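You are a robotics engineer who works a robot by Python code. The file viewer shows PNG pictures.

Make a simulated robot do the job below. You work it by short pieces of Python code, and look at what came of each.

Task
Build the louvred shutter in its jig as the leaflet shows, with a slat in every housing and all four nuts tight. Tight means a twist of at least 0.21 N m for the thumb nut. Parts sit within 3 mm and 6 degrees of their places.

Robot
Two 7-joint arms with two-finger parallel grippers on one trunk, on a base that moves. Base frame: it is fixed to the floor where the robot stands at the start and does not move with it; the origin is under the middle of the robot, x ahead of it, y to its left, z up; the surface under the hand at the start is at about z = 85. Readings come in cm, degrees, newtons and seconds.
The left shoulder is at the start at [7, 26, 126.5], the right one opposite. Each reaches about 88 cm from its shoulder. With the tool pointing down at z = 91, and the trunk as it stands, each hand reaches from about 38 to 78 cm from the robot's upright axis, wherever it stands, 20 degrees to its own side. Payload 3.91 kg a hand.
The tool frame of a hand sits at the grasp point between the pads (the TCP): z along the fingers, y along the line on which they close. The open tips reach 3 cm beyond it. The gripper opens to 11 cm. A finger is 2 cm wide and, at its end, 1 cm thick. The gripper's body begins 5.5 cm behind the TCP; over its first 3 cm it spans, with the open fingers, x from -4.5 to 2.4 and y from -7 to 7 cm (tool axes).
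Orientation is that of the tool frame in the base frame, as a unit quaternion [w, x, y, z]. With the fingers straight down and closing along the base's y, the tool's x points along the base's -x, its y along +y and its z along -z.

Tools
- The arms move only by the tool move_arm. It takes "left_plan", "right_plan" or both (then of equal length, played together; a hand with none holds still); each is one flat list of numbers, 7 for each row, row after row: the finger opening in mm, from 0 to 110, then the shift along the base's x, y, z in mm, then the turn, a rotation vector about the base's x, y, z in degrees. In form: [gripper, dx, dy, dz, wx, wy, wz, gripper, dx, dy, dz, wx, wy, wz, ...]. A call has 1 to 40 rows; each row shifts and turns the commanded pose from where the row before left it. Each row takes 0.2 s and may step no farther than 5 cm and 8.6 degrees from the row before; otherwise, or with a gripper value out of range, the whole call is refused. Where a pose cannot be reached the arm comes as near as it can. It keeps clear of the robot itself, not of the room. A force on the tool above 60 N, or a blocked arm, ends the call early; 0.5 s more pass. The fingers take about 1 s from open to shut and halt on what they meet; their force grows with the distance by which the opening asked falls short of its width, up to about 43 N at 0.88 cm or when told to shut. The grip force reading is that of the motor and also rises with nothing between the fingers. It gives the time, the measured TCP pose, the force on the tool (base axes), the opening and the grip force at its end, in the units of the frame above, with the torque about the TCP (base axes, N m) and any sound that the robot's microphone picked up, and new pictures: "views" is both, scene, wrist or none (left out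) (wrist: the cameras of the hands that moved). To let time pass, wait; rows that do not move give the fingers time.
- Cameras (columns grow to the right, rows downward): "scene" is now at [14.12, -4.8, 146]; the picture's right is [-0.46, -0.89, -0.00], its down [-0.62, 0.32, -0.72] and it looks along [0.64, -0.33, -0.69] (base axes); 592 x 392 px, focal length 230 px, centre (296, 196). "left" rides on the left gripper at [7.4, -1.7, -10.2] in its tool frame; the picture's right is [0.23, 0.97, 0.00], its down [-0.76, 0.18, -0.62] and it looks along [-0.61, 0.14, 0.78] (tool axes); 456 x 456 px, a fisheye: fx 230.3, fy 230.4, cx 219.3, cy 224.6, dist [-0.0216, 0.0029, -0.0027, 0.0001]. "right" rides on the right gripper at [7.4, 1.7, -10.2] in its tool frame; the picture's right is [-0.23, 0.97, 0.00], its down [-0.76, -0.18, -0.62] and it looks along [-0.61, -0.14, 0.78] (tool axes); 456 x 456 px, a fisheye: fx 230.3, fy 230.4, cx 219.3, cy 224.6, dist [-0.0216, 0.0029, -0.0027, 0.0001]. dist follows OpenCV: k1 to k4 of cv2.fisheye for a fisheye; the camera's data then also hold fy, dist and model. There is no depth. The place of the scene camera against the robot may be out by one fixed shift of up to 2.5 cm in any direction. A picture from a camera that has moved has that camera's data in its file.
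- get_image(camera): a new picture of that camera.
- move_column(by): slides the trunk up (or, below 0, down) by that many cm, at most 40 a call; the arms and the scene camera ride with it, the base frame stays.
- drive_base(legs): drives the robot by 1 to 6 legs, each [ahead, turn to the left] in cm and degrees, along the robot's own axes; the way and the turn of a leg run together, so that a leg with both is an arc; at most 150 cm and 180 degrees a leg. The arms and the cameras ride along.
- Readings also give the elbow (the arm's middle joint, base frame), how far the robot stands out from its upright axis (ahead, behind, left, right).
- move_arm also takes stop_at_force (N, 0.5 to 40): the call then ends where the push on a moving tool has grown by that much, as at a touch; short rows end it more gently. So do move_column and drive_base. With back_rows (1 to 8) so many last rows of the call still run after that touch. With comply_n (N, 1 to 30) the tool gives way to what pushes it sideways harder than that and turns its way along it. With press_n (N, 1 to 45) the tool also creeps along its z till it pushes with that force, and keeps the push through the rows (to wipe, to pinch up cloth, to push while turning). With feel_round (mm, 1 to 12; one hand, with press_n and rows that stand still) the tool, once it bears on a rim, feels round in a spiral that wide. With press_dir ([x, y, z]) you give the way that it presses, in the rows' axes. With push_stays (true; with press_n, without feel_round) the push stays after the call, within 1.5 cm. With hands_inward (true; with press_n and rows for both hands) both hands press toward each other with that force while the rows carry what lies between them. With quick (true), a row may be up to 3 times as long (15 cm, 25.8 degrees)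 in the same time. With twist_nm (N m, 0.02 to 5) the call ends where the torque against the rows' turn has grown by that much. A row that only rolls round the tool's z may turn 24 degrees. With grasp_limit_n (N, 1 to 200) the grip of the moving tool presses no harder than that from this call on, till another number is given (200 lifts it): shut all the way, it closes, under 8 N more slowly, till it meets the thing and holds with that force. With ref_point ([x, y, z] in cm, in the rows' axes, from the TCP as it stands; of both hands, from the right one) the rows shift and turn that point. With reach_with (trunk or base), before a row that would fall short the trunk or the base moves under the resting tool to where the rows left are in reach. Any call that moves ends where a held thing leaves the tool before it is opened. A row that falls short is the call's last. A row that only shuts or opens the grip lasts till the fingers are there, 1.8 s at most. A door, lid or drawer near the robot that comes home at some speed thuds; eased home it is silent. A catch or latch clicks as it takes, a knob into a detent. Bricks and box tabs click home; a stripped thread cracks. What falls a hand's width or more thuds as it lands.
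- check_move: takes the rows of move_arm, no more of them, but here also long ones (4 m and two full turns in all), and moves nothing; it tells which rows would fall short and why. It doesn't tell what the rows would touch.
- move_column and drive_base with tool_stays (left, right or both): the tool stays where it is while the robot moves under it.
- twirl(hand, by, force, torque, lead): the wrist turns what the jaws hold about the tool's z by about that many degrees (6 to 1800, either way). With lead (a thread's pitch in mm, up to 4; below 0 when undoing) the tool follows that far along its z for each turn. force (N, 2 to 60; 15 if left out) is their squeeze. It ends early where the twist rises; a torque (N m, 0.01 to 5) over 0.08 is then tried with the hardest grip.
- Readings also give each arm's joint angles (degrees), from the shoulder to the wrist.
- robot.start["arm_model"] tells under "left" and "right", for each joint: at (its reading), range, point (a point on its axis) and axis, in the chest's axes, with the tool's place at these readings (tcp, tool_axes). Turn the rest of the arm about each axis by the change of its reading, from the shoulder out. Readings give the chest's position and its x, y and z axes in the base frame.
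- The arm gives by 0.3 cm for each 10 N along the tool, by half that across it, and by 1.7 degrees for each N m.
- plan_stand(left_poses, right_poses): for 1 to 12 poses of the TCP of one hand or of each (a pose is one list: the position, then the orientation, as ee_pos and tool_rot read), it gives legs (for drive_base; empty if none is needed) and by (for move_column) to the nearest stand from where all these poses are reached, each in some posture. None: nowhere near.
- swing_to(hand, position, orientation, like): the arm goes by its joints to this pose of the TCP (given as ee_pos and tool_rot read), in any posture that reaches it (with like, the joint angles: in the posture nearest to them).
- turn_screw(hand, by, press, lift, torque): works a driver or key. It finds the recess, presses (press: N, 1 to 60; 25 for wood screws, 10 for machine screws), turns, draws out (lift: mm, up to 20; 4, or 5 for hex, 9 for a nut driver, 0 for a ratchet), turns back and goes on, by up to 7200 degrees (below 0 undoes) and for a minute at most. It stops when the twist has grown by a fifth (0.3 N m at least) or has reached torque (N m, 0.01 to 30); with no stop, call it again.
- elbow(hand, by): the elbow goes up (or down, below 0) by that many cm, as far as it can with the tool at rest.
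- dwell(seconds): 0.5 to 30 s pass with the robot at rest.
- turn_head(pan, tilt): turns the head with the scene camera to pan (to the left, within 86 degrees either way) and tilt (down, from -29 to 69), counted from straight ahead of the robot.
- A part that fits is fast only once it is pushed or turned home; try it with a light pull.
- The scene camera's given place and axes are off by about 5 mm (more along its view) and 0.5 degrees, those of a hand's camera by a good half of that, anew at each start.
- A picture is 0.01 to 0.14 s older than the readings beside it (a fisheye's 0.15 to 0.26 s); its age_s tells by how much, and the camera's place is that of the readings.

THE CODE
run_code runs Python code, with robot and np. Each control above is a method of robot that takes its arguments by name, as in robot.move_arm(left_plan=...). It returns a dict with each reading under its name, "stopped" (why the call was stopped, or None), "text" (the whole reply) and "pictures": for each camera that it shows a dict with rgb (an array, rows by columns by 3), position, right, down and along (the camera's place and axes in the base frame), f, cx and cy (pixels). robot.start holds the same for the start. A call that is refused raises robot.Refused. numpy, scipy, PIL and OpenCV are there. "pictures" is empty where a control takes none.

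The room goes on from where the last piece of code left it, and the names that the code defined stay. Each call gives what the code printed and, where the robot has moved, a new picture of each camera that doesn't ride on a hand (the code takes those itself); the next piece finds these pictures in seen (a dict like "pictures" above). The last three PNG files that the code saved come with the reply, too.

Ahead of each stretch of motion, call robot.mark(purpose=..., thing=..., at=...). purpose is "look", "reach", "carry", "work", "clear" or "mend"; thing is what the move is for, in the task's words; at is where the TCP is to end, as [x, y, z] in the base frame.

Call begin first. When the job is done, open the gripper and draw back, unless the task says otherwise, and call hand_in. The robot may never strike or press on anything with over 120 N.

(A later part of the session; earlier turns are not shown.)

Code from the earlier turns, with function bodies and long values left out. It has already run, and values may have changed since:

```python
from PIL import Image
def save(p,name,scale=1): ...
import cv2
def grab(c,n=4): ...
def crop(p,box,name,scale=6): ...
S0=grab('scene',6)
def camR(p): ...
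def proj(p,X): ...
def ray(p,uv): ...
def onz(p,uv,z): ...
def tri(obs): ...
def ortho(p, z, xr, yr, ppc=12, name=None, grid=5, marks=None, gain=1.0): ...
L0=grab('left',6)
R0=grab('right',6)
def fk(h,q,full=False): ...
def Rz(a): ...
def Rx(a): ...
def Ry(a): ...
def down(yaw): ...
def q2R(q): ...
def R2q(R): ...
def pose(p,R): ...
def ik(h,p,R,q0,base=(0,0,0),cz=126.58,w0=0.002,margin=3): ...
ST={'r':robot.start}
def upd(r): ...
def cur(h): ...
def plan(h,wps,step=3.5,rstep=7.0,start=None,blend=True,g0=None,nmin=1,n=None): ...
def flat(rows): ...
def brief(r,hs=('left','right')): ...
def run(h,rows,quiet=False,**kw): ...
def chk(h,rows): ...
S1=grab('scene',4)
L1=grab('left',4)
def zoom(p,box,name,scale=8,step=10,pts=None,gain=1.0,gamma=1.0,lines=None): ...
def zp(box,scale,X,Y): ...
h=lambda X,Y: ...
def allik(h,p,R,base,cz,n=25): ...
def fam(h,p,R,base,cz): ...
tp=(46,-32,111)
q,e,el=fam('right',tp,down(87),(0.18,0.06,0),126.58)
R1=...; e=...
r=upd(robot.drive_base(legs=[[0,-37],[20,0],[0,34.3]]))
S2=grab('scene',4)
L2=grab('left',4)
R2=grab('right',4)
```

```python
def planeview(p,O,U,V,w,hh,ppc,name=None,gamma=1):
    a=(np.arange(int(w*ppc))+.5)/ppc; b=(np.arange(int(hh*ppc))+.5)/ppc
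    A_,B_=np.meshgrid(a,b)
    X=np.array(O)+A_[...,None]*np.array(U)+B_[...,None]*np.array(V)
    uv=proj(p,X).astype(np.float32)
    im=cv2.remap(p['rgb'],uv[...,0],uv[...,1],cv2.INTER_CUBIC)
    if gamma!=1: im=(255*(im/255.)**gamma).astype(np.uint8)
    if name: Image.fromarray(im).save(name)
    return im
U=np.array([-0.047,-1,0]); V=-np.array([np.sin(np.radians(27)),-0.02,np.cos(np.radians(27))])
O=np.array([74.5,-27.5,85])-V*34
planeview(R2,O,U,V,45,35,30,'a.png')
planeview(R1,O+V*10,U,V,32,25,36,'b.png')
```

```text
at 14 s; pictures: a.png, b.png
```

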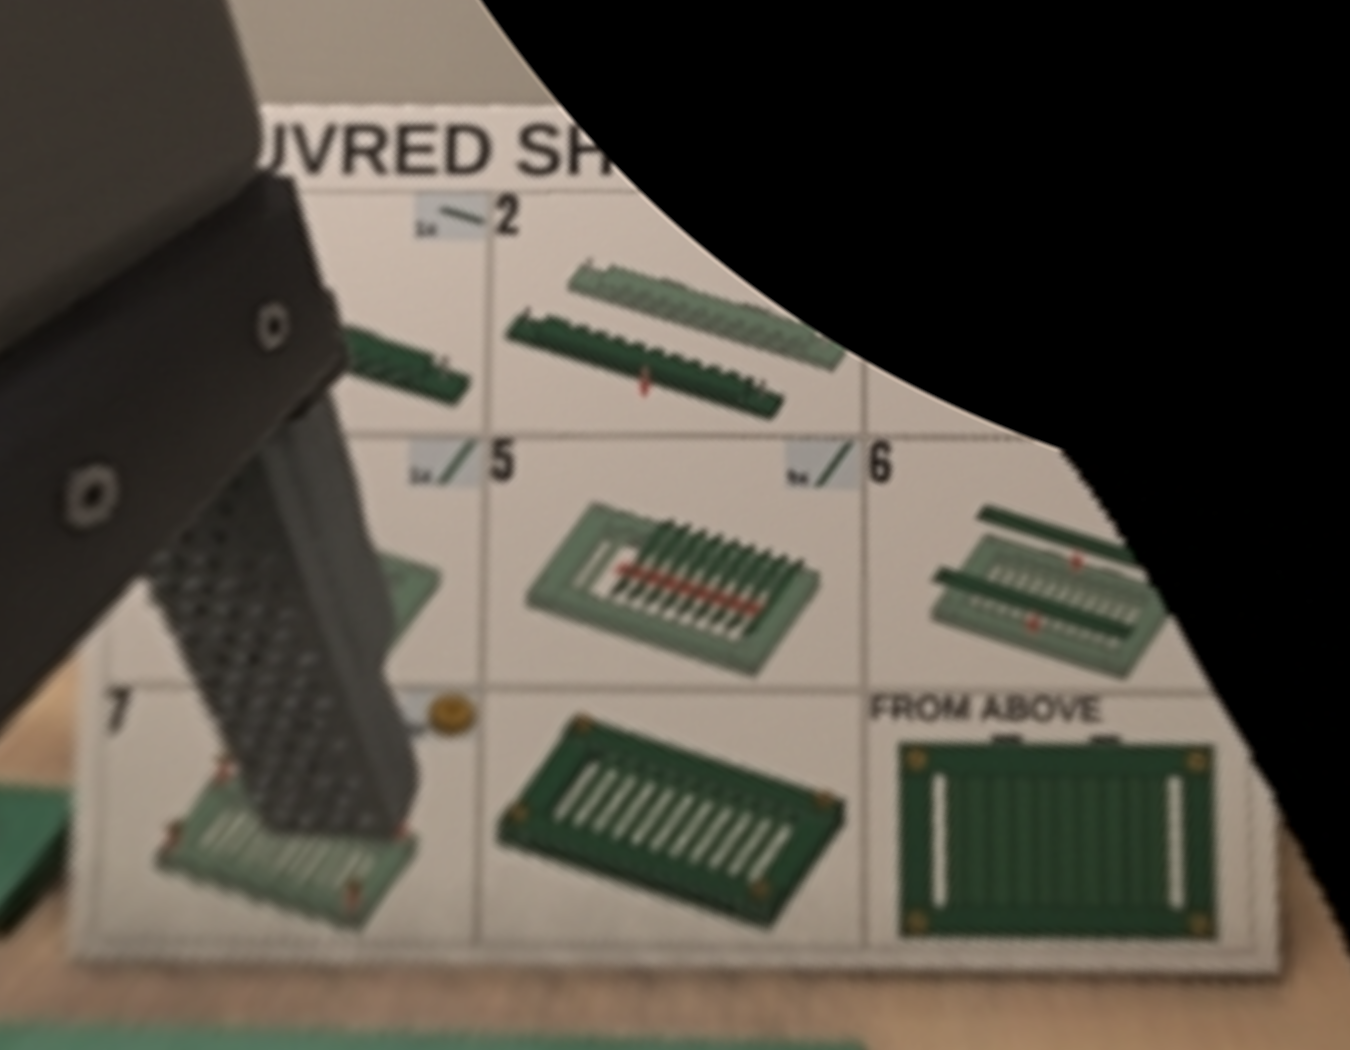

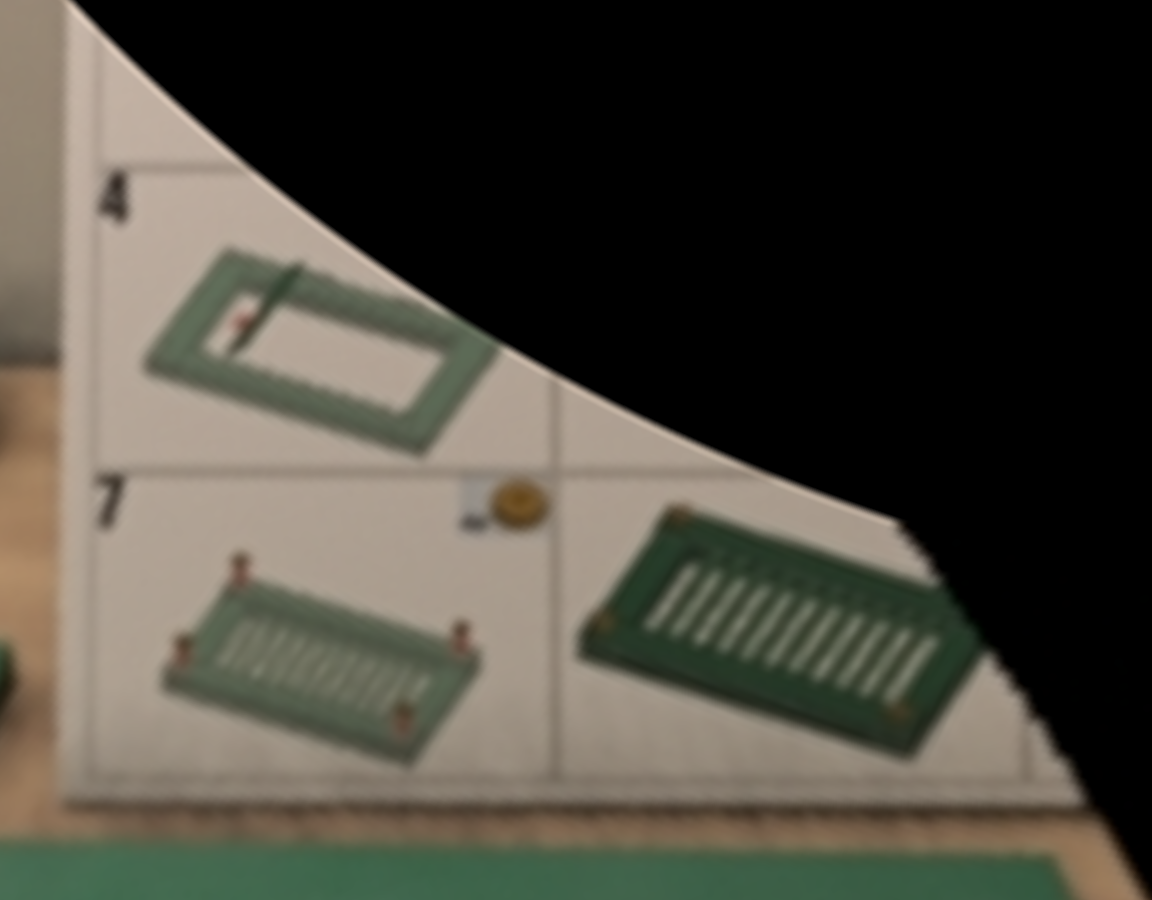

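```python
def tag(p,h_,r):
    p['hand']=h_
    if h_ in('left','right'):
        p['tp']=np.array(r[h_+'_ee_pos'],float); p['tR']=q2R(r[h_+'_tool_rot']); p['w']=r[h_+'_gripper_width']
    return p
tag(L0,'left',robot.start); tag(R0,'right',robot.start); tag(L2,'left',ST['r']); tag(R2,'right',ST['r'])
for nm,p in [('L0',L0),('L2',L2),('R0',R0),('R2',R2)]:
    print(nm,np.round(p['tR'].T@(p['position']-p['tp']),3),np.round(camR(p)@p['tR'],4).ravel())
for p,h_ in [(S0,'scene'),(S1,'scene'),(S2,'scene'),(L1,'left'),(R1,'right')]: p['hand']=h_
r=robot.get_image(camera='left'); print(r['text']); print(r.keys())
ortho(L2,89,(55,100),(-22,22),26,'a.png')
ortho(R2,88,(32,80),(-75,-22),24,'b.png')
ortho(R1,87,(32,80),(-62,-5),22,'c.png')
```

```text
L0 [  7.094  -1.616 -10.266] [ 2.269e-01  9.740e-01  2.000e-04 -7.608e-01  1.774e-01 -6.243e-01
 -6.080e-01  1.416e-01  7.812e-01]
L2 [  7.207  -1.755 -10.202] [ 0.2258  0.9743  0.0012 -0.7618  0.1774 -0.623  -0.6072  0.1396  0.7822]
R0 [  7.19   1.86 -10.19] [-0.2288  0.9735 -0.0019 -0.7612 -0.1802 -0.6229 -0.6067 -0.1411  0.7823]
R2 [  7.358   1.852 -10.211] [-0.2281  0.9737  0.0026 -0.7604 -0.1765 -0.6249 -0.6079 -0.1445  0.7807]
taken
dict_keys(['stopped', 'text', 'taken', 'pictures'])
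at 14 s; pictures: a.png, b.png, c.png
```

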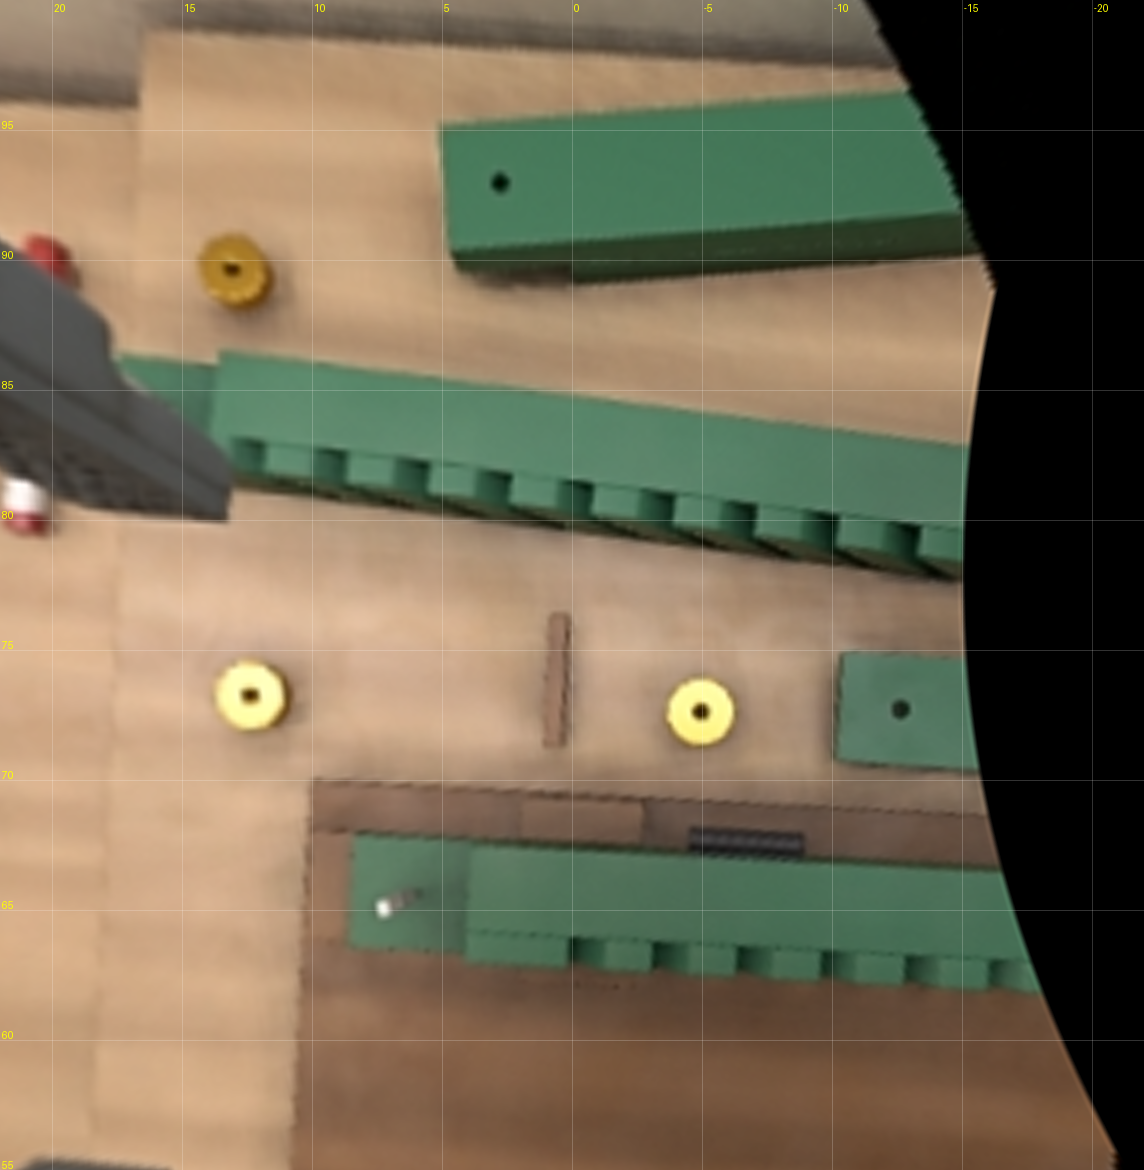

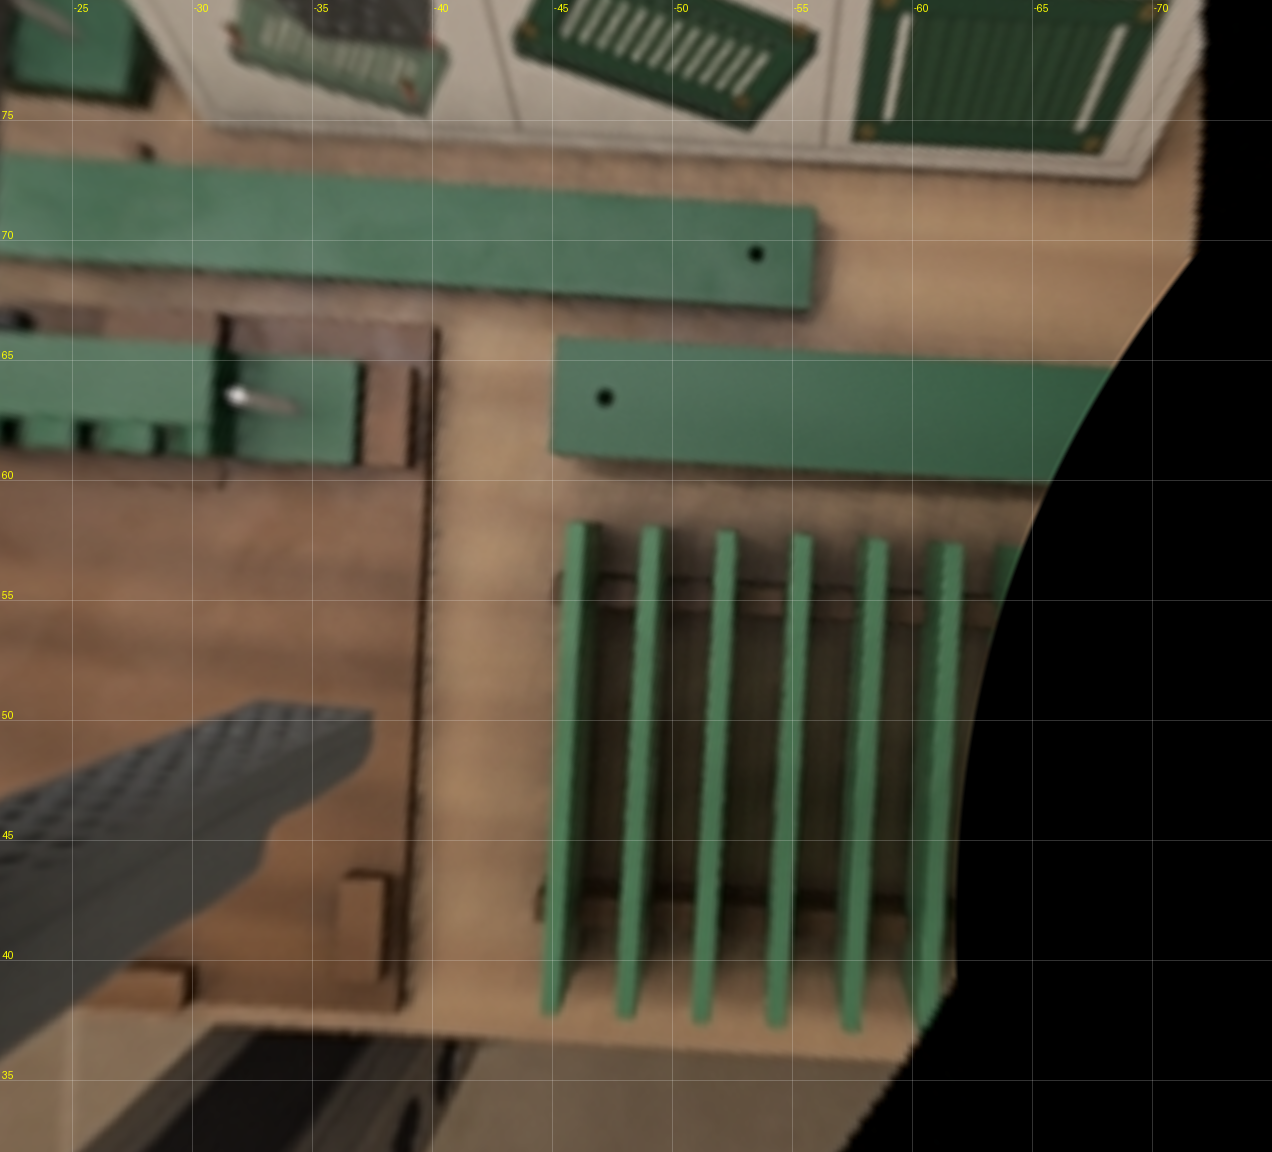

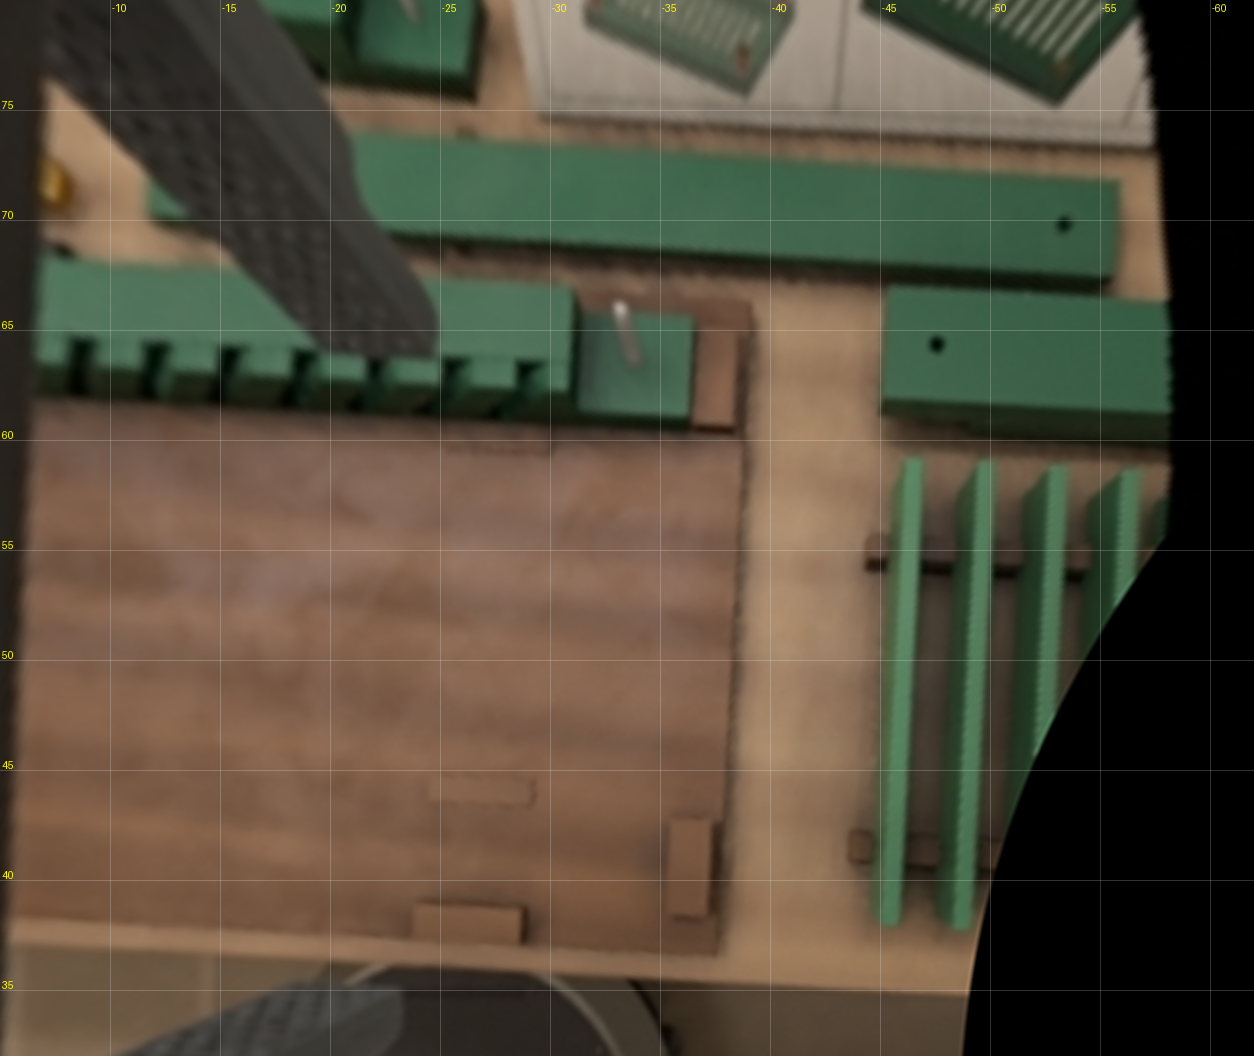

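```python
def op(p,z,xr,yr,ppc):
    return lambda X,Y: proj(p,np.array([xr[1]-Y/ppc,yr[1]-X/ppc,z]))
oL2=op(L2,89,(55,100),(-22,22),26); oR2=op(R2,88,(32,80),(-75,-22),24); oR1=op(R1,87,(32,80),(-62,-5),22)
oR0=op(R0,86,(20,95),(-85,25),12); oL0=op(L0,86,(20,95),(-85,25),12); oS0=op(S0,86,(20,95),(-85,25),12); oS1=op(S1,86,(30,105),(-50,30),14)
zL1=lambda X,Y: zp((0,0),8,X,Y); h25=lambda X,Y:(X/2.5-.5,Y/2.5-.5)
T=lambda nm,*o: print(nm,*[np.round(a,2).tolist() for a in tri(list(o))])
T('strip hole R',(R1,oR1(1064,224)),(R2,oR2(756,254)),(R0,oR0(939,303)))
T('rail1 hole',(R1,oR1(937,344)),(R2,oR2(605,398)),(R0,oR0(863,365)))
T('rail1 corner',(R1,oR1(888,285)),(R2,oR2(556,337)),(R0,oR0(838,335)))
T('rail1 corner2',(R1,oR1(883,400)),(R2,oR2(551,453)),(R0,oR0(835,396)))
T('stud FR top',(R1,oR1(620,309)),(R2,oR2(236,396)))
T('stud FR bot',(R1,oR1(634,362)),(R2,oR2(296,407)))
T('lap FR far',(R1,oR1(692,316)),(R2,oR2(357,363)))
T('lap FR near',(R1,oR1(690,415)),(R2,oR2(353,464)))
T('top FR far',(R1,oR1(573,287)),(R2,oR2(214,346)))
T('top FR near',(R1,oR1(571,388)),(R2,oR2(209,454)))
T('slat1 far',(R1,oR1(915,458)),(R2,oR2(577,522)),(R0,oR0(849,425)))
T('slat1 near',(R1,oR1(885,925)),(R2,oR2(549,1016)),(R0,oR0(835,685)))
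T('stud FL top',(L1,zL1(1110,293)),(L2,oL2(384,907)))
T('stud FL bot',(L1,zL1(1185,313)),(L2,oL2(418,895)))
T('lap FL far',(L1,zL1(1050,430)),(L2,oL2(353,833)))
T('top FL far',(L1,zL1(1066,183)),(L2,oL2(470,843)))
T('top FL near',(L1,zL1(1297,190)),(L2,oL2(466,960)))
T('jig FL',(L1,zL1(969,540)),(L2,oL2(313,778)))
T('nut A',(L1,zL1(806,646)),(L2,oL2(250,695)))
T('nut C',(L1,zL1(242,745)),(L2,oL2(232,269)))
T('st2 top far',(L1,zL1(303,716)),(L2,oL2(220,352)))
T('table FL',(L1,zL1(48,921)),(L2,oL2(144,32)))
T('scene nutA',(S1,oS1(245,417)),(S2,h25(264,753)))
T('scene rail1 hole',(S0,oS0(904,339)),(S2,h25(817,571)))
T('scene strip hole',(S0,oS0(965,277)),(S2,h25(829,527)))
T('scene rail2 hole',(S1,oS1(394,94)),(S2,h25(355,564)))
T('scene rail2 hole2',(S1,oS1(726,69)),(S2,h25(532,492)))
```

```text
strip hole R [70.02, -53.45, 86.18] [[1.9, -0.2], [0.1, 0.3], [-0.6, 1.5]]
rail1 hole [63.45, -47.15, 87.91] [[2.2, -0.0], [-0.0, 0.3], [-0.7, 1.6]]
rail1 corner [66.08, -45.07, 87.72] [[2.5, -0.6], [-0.3, 0.3], [-0.4, 1.7]]
rail1 corner2 [61.18, -44.85, 87.6] [[2.1, 0.0], [-0.1, 0.1], [-0.5, 1.4]]
stud FR top [63.03, -34.02, 91.46] [[0.2, -0.4], [-0.2, 0.4]]
stud FR bot [63.18, -33.96, 87.5] [[0.2, -0.5], [-0.2, 0.5]]
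lap FR far [65.03, -36.62, 87.74] [[0.4, -0.8], [-0.4, 0.8]]
lap FR near [60.74, -36.47, 87.66] [[0.2, -0.4], [-0.2, 0.4]]
top FR far [65.4, -31.63, 89.19] [[0.2, -0.5], [-0.2, 0.5]]
top FR near [61.03, -31.58, 89.38] [[0.2, -0.4], [-0.2, 0.4]]
slat1 far [58.27, -46.07, 88.41] [[2.1, 0.3], [-0.0, 0.4], [-0.9, 1.4]]
slat1 near [37.86, -44.89, 88.15] [[2.4, 0.5], [-0.5, 0.2], [-0.7, 1.4]]
stud FL top [65.56, 6.58, 91.47] [[0.7, -0.7], [-0.7, 0.6]]
stud FL bot [65.45, 6.5, 87.35] [[0.7, -0.6], [-0.7, 0.6]]
lap FL far [67.92, 9.06, 87.41] [[0.5, -0.4], [-0.4, 0.4]]
top FL far [67.65, 3.93, 89.28] [[0.4, -0.4], [-0.4, 0.4]]
top FL near [63.19, 4.14, 89.16] [[0.6, -0.5], [-0.6, 0.5]]
jig FL [70.15, 11.4, 85.62] [[0.6, -0.6], [-0.6, 0.6]]
nut A [73.57, 13.67, 86.39] [[0.5, -0.4], [-0.4, 0.4]]
nut C [91.26, 14.48, 86.31] [[0.5, -0.4], [-0.5, 0.5]]
st2 top far [86.73, 13.82, 88.63] [[0.4, -0.4], [-0.4, 0.5]]
table FL [101.91, 18.68, 85.28] [[0.3, -0.3], [-0.4, 0.3]]
scene nutA [74.36, 12.26, 86.72] [[0.1, 0.2], [-0.2, -0.3]]
scene rail1 hole [64.36, -48.34, 88.68] [[0.1, 0.0], [-0.2, -0.0]]
scene strip hole [71.39, -55.32, 86.38] [[0.7, 0.1], [-0.8, -0.1]]
scene rail2 hole [93.98, 1.56, 89.03] [[-0.1, 0.1], [0.1, -0.1]]
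scene rail2 hole2 [97.47, -21.34, 87.72] [[0.0, 0.2], [-0.0, -0.2]]
at 14 s; pictures: none, as the robot has not moved
```

```python
th=np.radians(-3.2); uJ=np.array([np.cos(th),np.sin(th),0]); vJ=np.array([-np.sin(th),np.cos(th),0])
O=np.array([63.2,4.1,91])+vJ*7
ims=[planeview(p,O,-vJ,(0,0,-1),50,7,28,gamma=0.6) for p in (L0,R0,R1,S1,S2)]
Image.fromarray(np.vstack(ims)).save('a.png')
zoom(L2,(100,0,300,180),'b.png',6.5,gamma=0.8)
zoom(R1,(90,100,200,270),'c.png',7,gamma=0.7)
```

```text
at 14 s; pictures: a.png, b.png, c.png
```

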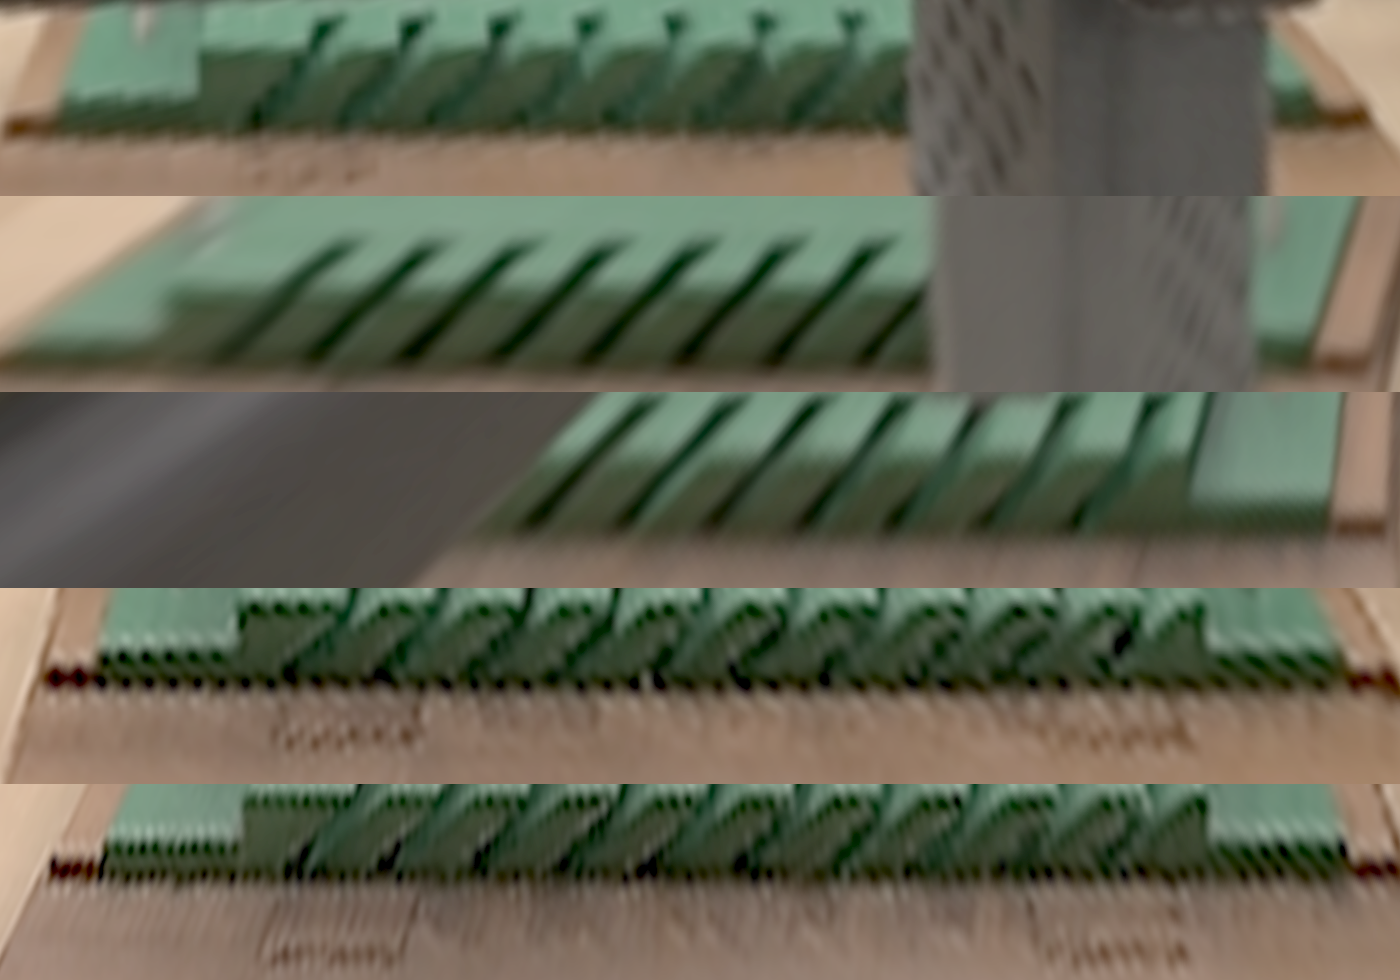

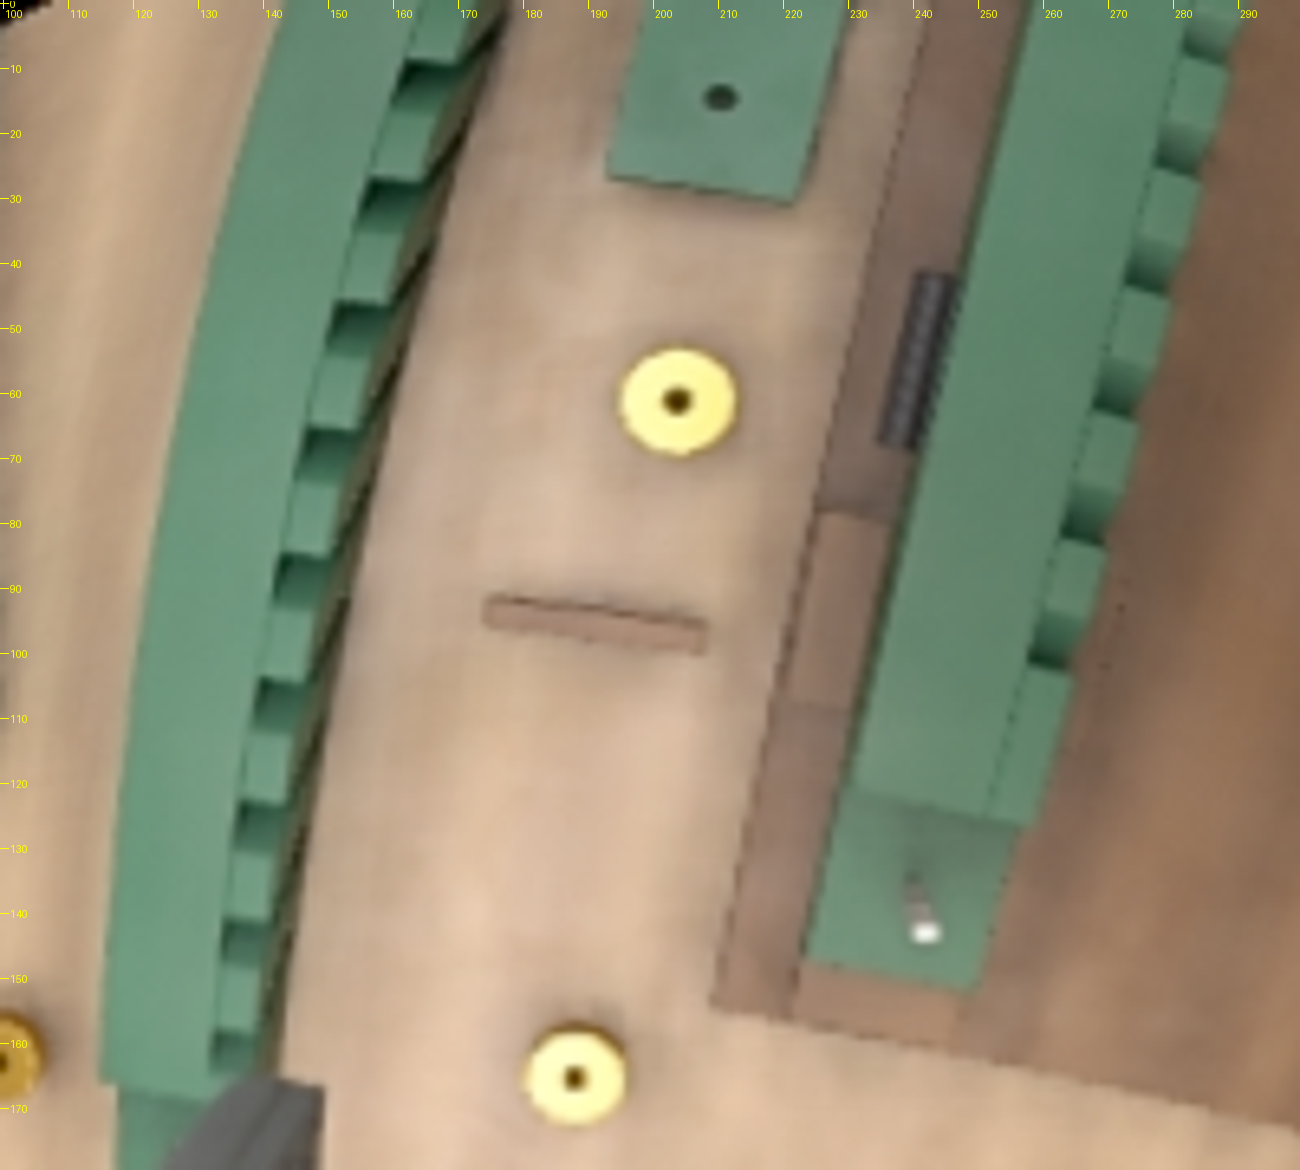

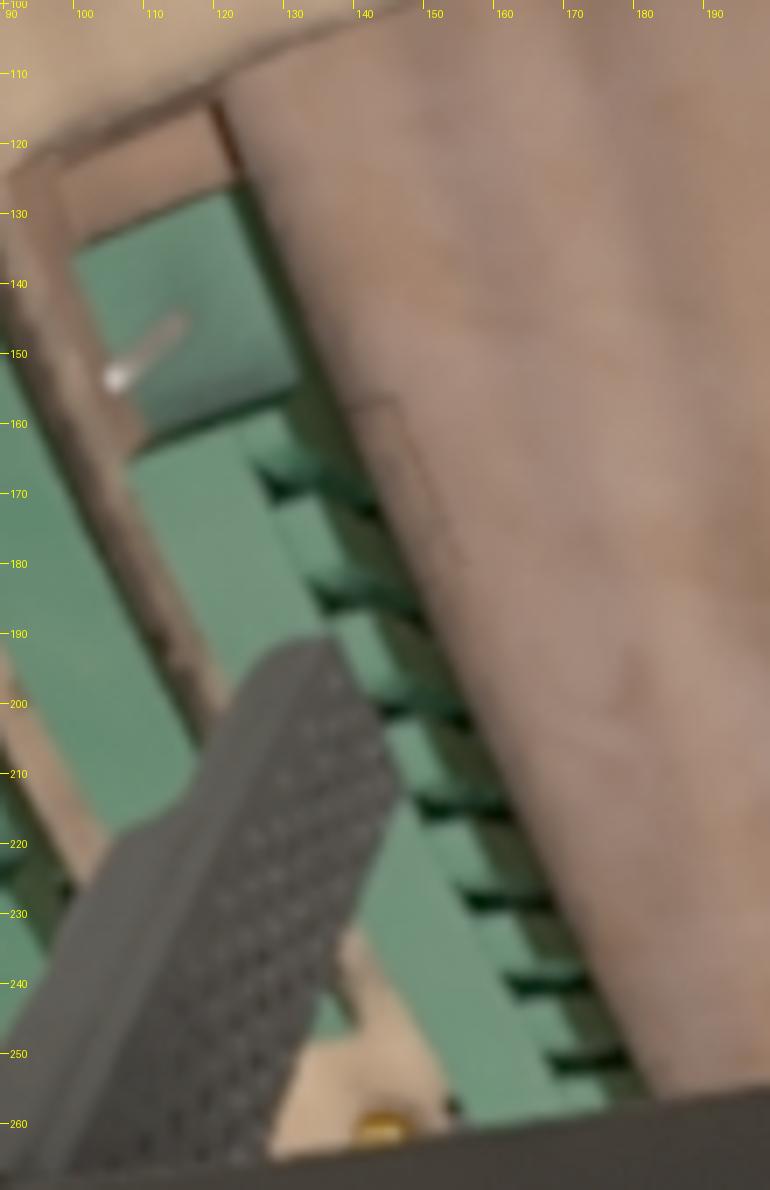

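```python
src=r'''
import numpy as np, cv2
from scipy.spatial.transform import Rotation as Rot
from scipy.ndimage import map_coordinates, gaussian_filter
PAR={}; SIG={}; PRI={}
def par(n,v,s):
    PAR[n]=float(v); PRI[n]=float(v); SIG[n]=float(s)
def rv(x): return Rot.from_rotvec(np.radians(x)).as_matrix()
def rz(a):
    a=np.radians(a); c,s=np.cos(a),np.sin(a); return np.array([[c,-s,0],[s,c,0],[0,0,1.]])
IM={}
def addim(n,p,sp=0.07,sr=0.12):
    IM[n]=p; p['f32']=gaussian_filter(p['rgb'].astype(np.float32),(0.5,0.5,0))
    for k in 'xyz': par(n+'.t'+k,0,sp); par(n+'.r'+k,0,sr)
for c,st,sr in (('left',0.25,0.35),('right',0.25,0.35),('scene',1.5,0.6)):
    for k in 'xyz': par(c+'.t'+k,0,st); par(c+'.r'+k,0,sr)
def cam(p,n=None,Q=None):
    Q=Q or PAR; c=p['hand']; R=np.array([p['right'],p['down'],p['along']],float).T
    u,_,vt=np.linalg.svd(R); R=u@vt
    t=np.array([Q[c+'.t'+k] for k in 'xyz']); r=np.array([Q[c+'.r'+k] for k in 'xyz'])
    pos=p['position']+R@t; R=R@rv(r)
    if n:
        pos=pos+np.array([Q[n+'.t'+k] for k in 'xyz']); R=rv([Q[n+'.r'+k] for k in 'xyz'])@R
    q=dict(p); q.update(position=pos,right=R[:,0],down=R[:,1],along=R[:,2]); return q
def C(n): return cam(IM[n],n)
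# ---- shapes, local axes: x across, y along, z up.  each returns edges[(p0,p1,kind)], boxes[(lo,hi)], blobs[(p,kind,r)]
def rect(x0,x1,y0,y1,z,k): return [((x0,y0,z),(x0,y1,z),k),((x1,y0,z),(x1,y1,z),k),((x0,y0,z),(x1,y0,z),k),((x0,y1,z),(x1,y1,z),k)]
def sh_stile(Q,side):
    # housings on the side*x face; mouths lean to -y
    W=Q['Ws']/2; L=Q['Ls']/2; H=Q['Hs']; l=L-Q['lap']; hl=Q['Hl']; E=[]; s=side; d=W-Q['hd']
    E+=[((-s*W,-l,H),(-s*W,l,H),'g')]
    for e in (1,-1):
        E+=[((-W,e*l,H),(W,e*l,H),'g'),((-W,e*L,hl),(W,e*L,hl),'g'),((-W,e*l,hl),(-W,e*L,hl),'g'),((W,e*l,hl),(W,e*L,hl),'g')]
        for x in (-W,W): E+=[((x,e*L,0),(x,e*L,hl),'g'),((x,e*l,hl),(x,e*l,H),'g')]
        E+=[((-W,e*L,0),(W,e*L,0),'gb')]
    E+=[((-W,-L,0),(-W,L,0),'gb'),((W,-L,0),(W,L,0),'gb')]
    prev=l
    for i in range(10):
        y=Q['h0']-i*Q['pitch']; m=Q['mouth']/2
        E+=[((s*W,prev,H),(s*W,y+m,H),'g'),((s*d,y+m,H),(s*W,y+m,H),'m')]
        prev=y-m
    E+=[((s*W,prev,H),(s*W,-l,H),'g')]
    B=[((-W,-l,0),(W,l,H)),((-W,-L,0),(W,L,hl))]
    P=[((0,e*Q['sy']/2,Q['Hstud']),'stud',0.25) for e in (1,-1)]
    return E,B,P
def sh_rail(Q):
    W=Q['Wr']/2; L=Q['Lr']/2; H=Q['Hs']; l=L-Q['Ws']; hl=Q['Hl']
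    E=rect(-W,W,-L,L,H,'g')
    for x in (-W,W):
        E+=[((x,-l,0),(x,l,0),'gb')]
        for e in (1,-1): E+=[((x,e*L,hl),(x,e*L,H),'g')]
    return E,[((-W,-L,hl),(W,L,H)),((-W,-l,0),(W,l,hl))],[((0,e*Q['sx']/2,H),'hole',0.35) for e in (1,-1)]
def sh_strip(Q):
    W=Q['Wc']/2; L=Q['Lc']/2; H=Q['Hc']
    return rect(-W,W,-L,L,0,'g'),[((-W,-L,-H),(W,L,0))],[((0,e*Q['sy']/2,0),'hole',0.35) for e in (1,-1)]
def sh_slat(Q):
    # origin: middle of the top edge; x along the slat
    L=Q['Lsl']/2; t=Q['Tsl']/2; w=Q['Wsl']
    E=rect(-L,L,-t,t,0,'g')
    for x in (-L,L):
        for y in (-t,t): E+=[((x,y,0),(x,y,-w),'g')]
    for y in (-t,t): E+=[((-L,y,-w),(L,y,-w),'gb')]
    return E,[((-L,-t,-w),(L,t,0))],[]
def sh_nut(Q):
    r=Q['Dn']/2; a=np.linspace(0,2*np.pi,13); H=Q['Hn']
    E=[((r*np.cos(a[i]),r*np.sin(a[i]),H),(r*np.cos(a[i+1]),r*np.sin(a[i+1]),H),'n') for i in range(12)]
    return [],[],[((0,0,H),'hole',0.28)]
def sh_jig(Q):
    X=Q['jX']; Y=Q['jY']; E=rect(-X,X,-Y,Y,0,'w'); B=[((-X,-Y,-.5),(X,Y,0))]
    def blk(x0,x1,y0,y1,h):
        x0,x1=sorted((x0,x1)); y0,y1=sorted((y0,y1)); B.append(((x0,y0,0),(x1,y1,h))); E.extend(rect(x0,x1,y0,y1,h,'w'))
    for s in (1,-1):
        for e in (1,-1):
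            blk(s*Q['bo0'],s*Q['bo1'],e*Q['by0'],e*Q['by1'],Q['bh'])
            blk(s*Q['be0'],s*Q['be1'],e*Q['bey0'],e*Q['bey1'],Q['bh'])
            blk(s*Q['bi0'],s*Q['bi1'],e*Q['by0'],e*Q['by1'],Q['bih'])
    return E,B,[]
def JF(Q=None):
    Q=Q or PAR; return np.array([Q['Jx'],Q['Jy'],Q['zj']]),rz(Q['Jth'])
OBJ={}   # name -> dict(shape=fn(Q), pose=fn(Q,imname)->(t,R), ims=set or None)
def flatpose(n,zk='zt'):
    return lambda Q,im=None:(np.array([Q[n+'.x'],Q[n+'.y'],Q[zk]]),rz(Q.get(n+'.th',0)))
def world(o,Q,im):
    E,B,P=o['shape'](Q); t,R=o['pose'](Q,im)
    E0=np.array([e[0] for e in E],float).reshape(-1,3)@R.T+t; E1=np.array([e[1] for e in E],float).reshape(-1,3)@R.T+t
    return E0,E1,[e[2] for e in E],[(t,R,np.array(b[0],float),np.array(b[1],float)) for b in B],np.array([p[0] for p in P],float).reshape(-1,3)@R.T+t,P
def toolof(p):
    c=p['hand']; R=np.array([p['right'],p['down'],p['along']],float).T; s=1 if c=='left' else -1
    M=np.array([[0.2265*s,0.974,0],[-0.761,0.177*s,-0.624],[-0.608,0.141*s,0.7815]]).T
    u,_,vt=np.linalg.svd(R@M.T); Rt=u@vt
    return p['position']-Rt@np.array([7.25,-1.75*s,-10.2]),Rt
def gripboxes(p):
    if p['hand']=='scene': return p.get('occ',[])
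    t,R=toolof(p); w=p.get('w',9)/2; B=[(t,R,np.array([-4.5,-8,-9.]),np.array([2.9,8,-5.1]))]
    for s in (1,-1):
        a,b=sorted((s*(w-.3),s*(w+1.4))); B.append((t,R,np.array([-1.4,a,-1]),np.array([1.4,b,3.3])))
        a,b=sorted((s*(w-.3),s*(w+2.2))); B.append((t,R,np.array([-1.5,a,-6]),np.array([1.5,b,0.5])))
    return B+p.get('occ',[])
def visible(c,X,boxes,eps=0.04):
    v=np.ones(len(X),bool)
    for t,R,lo,hi in boxes:
        o=(c-t)@R; d=(X-t)@R-o; d=np.where(abs(d)<1e-9,1e-9,d)
        a=(lo+eps-o)/d; b=(hi-eps-o)/d; tn=np.minimum(a,b).max(1); tf=np.maximum(a,b).min(1)
        v&=~((tn<tf)&(tn<1)&(tf>0))
    return v
def objs_in(n): return [k for k,o in OBJ.items() if n in o['ims']]
def samp(p,uv): return np.stack([map_coordinates(p['f32'][...,k],[uv[...,1],uv[...,0]],order=3,prefilter=False,mode='nearest') for k in range(3)],-1)
def green(c): return (c[...,1]>c[...,0]*1.12)&(c[...,1]>c[...,2]*1.05)
def inimg(p,uv,m=4):
    H,W=p['rgb'].shape[:2]; ok=(uv[:,0]>m)&(uv[:,0]<W-m)&(uv[:,1]>m)&(uv[:,1]<H-m)
    if p['hand']!='scene': ok&=np.hypot(uv[:,0]-p['cx'],uv[:,1]-p['cy'])<243
    return ok
def measure(n,Rr=3.0,only=None,sp=4.0):
    p=C(n); W={k:world(OBJ[k],PAR,n) for k in objs_in(n)}
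    boxes=[b for w in W.values() for b in w[3]]+gripboxes(IM[n]); M=[]
    s=np.arange(-Rr-1,Rr+1.01,0.25)
    for k,(E0,E1,K,_,PX,P) in W.items():
        if (only and k not in only) or OBJ[k].get('mute'): continue
        ids=[];ts=[]
        for i in range(len(E0)):
            a,b=proj(p,E0[i]),proj(p,E1[i]); Lp=np.linalg.norm(E1[i]-E0[i])*230/np.linalg.norm((E0[i]+E1[i])/2-p['position'])
            if a[0]>-999 and b[0]>-999: Lp=min(Lp*1.5,np.linalg.norm(a-b))
            if Lp<3.5: continue
            m=max(1,int((Lp-3)/sp)+1); mg=min(0.5,2.0/Lp); tt=np.linspace(mg,1-mg,m) if m>1 else [0.5]
            ids+=[i]*m; ts+=list(tt)
        if ids:
            ids=np.array(ids); ts=np.array(ts); D=E1[ids]-E0[ids]; X=E0[ids]+D*ts[:,None]
            uv=proj(p,X); tg=proj(p,X+D/np.linalg.norm(D,axis=1)[:,None]*0.02)-uv
            ok=inimg(p,uv)&visible(p['position'],X,boxes); ids,ts,uv,tg=ids[ok],ts[ok],uv[ok],tg[ok]
            if len(ids):
                tg/=np.linalg.norm(tg,axis=1)[:,None]+1e-12; nr=np.stack([-tg[:,1],tg[:,0]],1)
                G=uv[:,None]+nr[:,None]*s[None,:,None]
                pr=(samp(p,G)+samp(p,G+tg[:,None])+samp(p,G-tg[:,None]))/3
                for j in range(len(ids)):
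                    kd=K[ids[j]]; c=pr[j]; g=np.linalg.norm(c[2:]-c[:-2],axis=1)*2; ss=s[1:-1]
                    ga=green(c[0]); gb=green(c[-1]); sg=0.35
                    if kd in('g','gb','m'):
                        if not (ga or gb or green(c).any()): continue
                        if ga!=gb:
                            q=(c[:,1]-c[:,0])
                            q=(c[:,0]-0.62*c[:,1]); g=abs(q[2:]-q[:-2])*2*2.5
                            if kd=='gb': sg=0.7
                        elif kd=='gb': continue
                    else:
                        if green(c).any(): continue
                        sg=0.7
                    pk=[i for i in range(1,len(g)-1) if g[i]>=g[i-1] and g[i]>g[i+1] and abs(ss[i])<=Rr and g[i]>7]
                    if not pk: continue
                    i=max(pk,key=lambda i:g[i]*np.exp(-0.5*(ss[i]/(Rr*0.7))**2))
                    o=ss[i]+0.25*0.5*(g[i-1]-g[i+1])/(g[i-1]-2*g[i]+g[i+1])
                    if p['hand']=='scene': sg*=1.5
                    M.append((k,0,ids[j],ts[j],*(uv[j]+nr[j]*o),*nr[j],sg))
        for i in range(len(PX)):
            uv=proj(p,PX[i:i+1])
            if not(inimg(p,uv,6)[0] and visible(p['position'],PX[i:i+1],boxes)[0]): continue
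            rp=P[i][2]*230/np.linalg.norm(PX[i]-p['position'])
            if P[i][1]!='hole' or OBJ[k].get('noholes'): continue
            c=uv[0].copy(); gy,gx=np.mgrid[-1:1.01:.1,-1:1.01:.1]; off=np.stack([gx,gy],-1)
            for it,rad in enumerate((rp+Rr,rp+1.8,rp+1.5)):
                G=c+off*rad; I=samp(p,G)[...,1]; rr=np.hypot(gx,gy); bg=np.median(I[(rr>0.8)&(rr<=1)]); lo=I[rr<=1].min()
                w=np.clip((bg-I)-(bg-lo)*0.4,0,None)*(rr<=1)
                if bg-lo<10 or w.sum()==0: c=None; break
                c=(G*w[...,None]).sum((0,1))/w.sum()
            if c is not None:
                sg=0.12 if p['hand']!='scene' else 0.25
                M+=[(k,1,i,0,*c,1,0,sg),(k,1,i,0,*c,0,1,sg)]
    return M
MEAS={}; MAN={}
def manual(n,k,i,uv,sg=0.25): MAN.setdefault(n,[]).extend([(k,1,i,0,*uv,1,0,sg),(k,1,i,0,*uv,0,1,sg)])
class Track(dict):
    def __init__(s,d): super().__init__(d); s.used=set()
    def __getitem__(s,k): s.used.add(k); return super().__getitem__(k)
    def get(s,k,d=None):
        s.used.add(k); return super().get(k,d)
def blocks(ims):
    out=[]
    for n in ims:
        M=MEAS.get(n,[])+MAN.get(n,[])
        for k in set(m[0] for m in M):
            A=np.array([m[1:] for m in M if m[0]==k],float)
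            # long edges: samples are not independent
            key=A[:,0]*1000+A[:,1]; cnt=np.array([(key==q).sum() for q in key]); A[:,7]*=np.where(A[:,0]==0,np.sqrt(np.maximum(cnt/6,1)),1)
            out.append((n,k,A))
    return out
def bres(b,Q,wc=None,cc=None):
    n,k,A=b; E0,E1,_,_,PX,_=wc or world(OBJ[k],Q,n); i=A[:,1].astype(int); X=np.zeros((len(A),3)); e=A[:,0]==0
    if e.any(): X[e]=E0[i[e]]+(E1[i[e]]-E0[i[e]])*A[e,2:3]
    if (~e).any(): X[~e]=PX[i[~e]]
    return ((proj(cc or cam(IM[n],n,Q),X)-A[:,3:5])*A[:,5:7]).sum(1)/A[:,7]
EXTRA=[]
def solve(ims,free=None,iters=3,verbose=True):
    B=blocks(ims); names=[k for k in PAR if free is None or free(k)]; idx={k:i for i,k in enumerate(names)}; N=len(names)
    for it in range(iters):
        H=np.diag([1/SIG[k]**2 for k in names]); g=np.array([(PAR[k]-PRI[k])/SIG[k]**2 for k in names]); st={}; wcache={}; ccache={}
        def getw(k,n,kk=None):
            key=(k,n if OBJ[k].get('dyn') else None,kk)
            if key not in wcache:
                Q=Track(PAR)
                if kk: Q[kk]=PAR[kk]+1e-3
                wcache[key]=(world(OBJ[k],Q,n),Q.used)
            return wcache[key]
        def getc(n,kk=None):
            if (n,kk) not in ccache:
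                Q=Track(PAR)
                if kk: Q[kk]=PAR[kk]+1e-3
                ccache[n,kk]=(cam(IM[n],n,Q),Q.used)
            return ccache[n,kk]
        for b in B:
            n,k,A=b; w0,uw=getw(k,n); c0,uc=getc(n); r=bres(b,None,w0,c0); us=[q for q in uw|uc if q in idx]
            st.setdefault(n,[]).extend(r*A[:,7])
            if not us: continue
            J=np.stack([(bres(b,None,getw(k,n,q)[0] if q in uw else w0,getc(n,q)[0] if q in uc else c0)-r)/1e-3 for q in us],1)
            w=1/(1+(r/2)**2); ii=[idx[q] for q in us]
            H[np.ix_(ii,ii)]+=J.T@(J*w[:,None]); g[ii]+=J.T@(w*r)
        for f in EXTRA:
            Q=Track(PAR); r=np.atleast_1d(f(Q)); us=[q for q in Q.used if q in idx]
            if not us: continue
            J=np.stack([(np.atleast_1d(f({**PAR,q:PAR[q]+1e-3}))-r)/1e-3 for q in us],1); ii=[idx[q] for q in us]
            H[np.ix_(ii,ii)]+=J.T@J; g[ii]+=J.T@r
        d=-np.linalg.solve(H,g)
        for k,x in zip(names,d): PAR[k]+=x
    global SD
    SD=dict(zip(names,np.sqrt(np.diag(np.linalg.inv(H)))))
    if verbose: print({n:(len(v),round(float(np.median(np.abs(v))),2)) for n,v in st.items()})
def show(*pre):
    print('  '.join('%s=%.2f(%.2f)'%(k,v,SD.get(k,0)) for k,v in PAR.items() if any((k.startswith(q) if q else '.' not in k) for q in pre)))
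def overlay(n,box=None,scale=2.5,name='a.png',gamma=0.8,meas=False):
    p=C(n); W={k:world(OBJ[k],PAR,n) for k in objs_in(n)}; boxes=[b for w in W.values() for b in w[3]]+gripboxes(IM[n]); L=[]; PP=[]
    for k,(E0,E1,K,_,PX,P) in W.items():
        for a,b in zip(E0,E1):
            X=a+(b-a)*np.linspace(0,1,max(3,int(np.linalg.norm(b-a)*2)))[:,None]; uv=proj(p,X); v=visible(p['position'],X,boxes)&inimg(p,uv,0)
            L+=[uv[i:i+2] for i in range(len(X)-1) if v[i] and v[i+1]]
        if len(PX): PP+=list(proj(p,PX))
    if meas: PP+=[m[4:6] for m in MEAS.get(n,[])]
    return zoom(p,box or (0,0,p['rgb'].shape[1],p['rgb'].shape[0]),name,scale,step=20,pts=PP,lines=L,gamma=gamma)
'''
open('ba.py','w').write(src); exec(src,globals())
L1['w']=9.0; R1['w']=11.0
for n,p in dict(L0=L0,L1=L1,L2=L2,R0=R0,R1=R1,R2=R2,S1=S1,S2=S2).items(): addim(n,p)
for k,v,s in [('zt',85.0,.4),('zj',85.6,.4),('Jx',52.6,1),('Jy',-13.1,1),('Jth',-3.2,2),('Ws',4.5,.3),('Ls',45.5,1),('Hs',3.6,.4),('Hl',1.8,.3),('lap',5,.3),('hd',1.15,.2),('h0',13.0,1),('pitch',3.22,.1),('mouth',1.4,.3),
  ('sy',40.5,1),('sx',23.5,1),('Hstud',5.9,.5),('Wr',5,.3),('Lr',28,1),('Wc',4.5,.3),('Lc',45.5,1),('Hc',.8,.2),('Lsl',20.6,.6),('Tsl',.7,.2),('Wsl',3.9,.6),('Dn',2.7,.2),('Hn',1.2,.4),
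  ('jX',16,.6),('jY',24.9,.6),('bo0',14.1,.3),('bo1',15.9,.3),('by0',10.8,.5),('by1',15.8,.5),('bh',1.2,.4),('be0',9.5,.3),('be1',14,.3),('bey0',22.9,.3),('bey1',24.7,.3),('bi0',8.2,.4),('bi1',9.4,.3),('bih',.2,.1),('zs1',86.6,.6),('zs2',86.0,.6),('zsl',89.0,.6)]: par(k,v,s)
ALL=set(IM)
def addflat(n,shape,x,y,th,zk='zt',ims=None):
    par(n+'.x',x,1); par(n+'.y',y,1)
    if th is not None: par(n+'.th',th,3)
    OBJ[n]=dict(shape=shape,pose=flatpose(n,zk),ims=set(ims or ALL))
OBJ['jig']=dict(shape=sh_jig,pose=lambda Q,im=None:JF(Q),ims=set(ALL))
def jigpose(n,x,y,z,th=0,sxy=0.08,sth=0.15):
    par(n+'.x',0,sxy); par(n+'.y',0,sxy); par(n+'.th',0,sth)
    def f(Q,im=None):
        t,R=JF(Q); return t+R@np.array([x(Q)+Q[n+'.x'],y(Q)+Q[n+'.y'],z(Q)]),R@rz(th+Q[n+'.th'])
    return f
OBJ['st1']=dict(shape=lambda Q:sh_stile(Q,-1),pose=jigpose('st1',lambda Q:Q['sx']/2,lambda Q:0,lambda Q:0),ims=set(ALL))
addflat('st2',lambda Q:sh_stile(Q,1),82.1,-3.9,180-7.3)
addflat('rl1',sh_rail,62.9,-59.0,-3.2); addflat('rl2',sh_rail,94.1,-8.8,3.8)
addflat('cs1',sh_strip,71.2,-33.1,-3.6,'zs1'); addflat('cs2',sh_strip,59.7,-81.3,87,'zs2')
addflat('nA',sh_nut,73.5,13.6,None); addflat('nB',sh_nut,72.8,-5.0,None); addflat('nC',sh_nut,91.2,14.5,None)
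for i in range(10):
    addflat('sl%d'%i,sh_slat,48.0-0.17*i,-45.5-3.2*i,-3.3,'zsl')
# stud tops, picked by hand
manual('R1','st1',1,oR1(620,309)); manual('R2','st1',1,oR2(236,396)); manual('L1','st1',0,zL1(1110,293)); manual('L2','st1',0,oL2(384,907))
# start for the scene camera's shift
sh=camR(S1)@np.array([-0.9,1.3,-0.4])
for k,v in zip('xyz',sh): PAR['scene.t'+k]=v
overlay('L2',name='a.png'); overlay('R0',name='b.png'); overlay('S1',(120,120,490,350),4,'c.png')
```

```text
at 14 s; pictures: a.png, b.png, c.png
```

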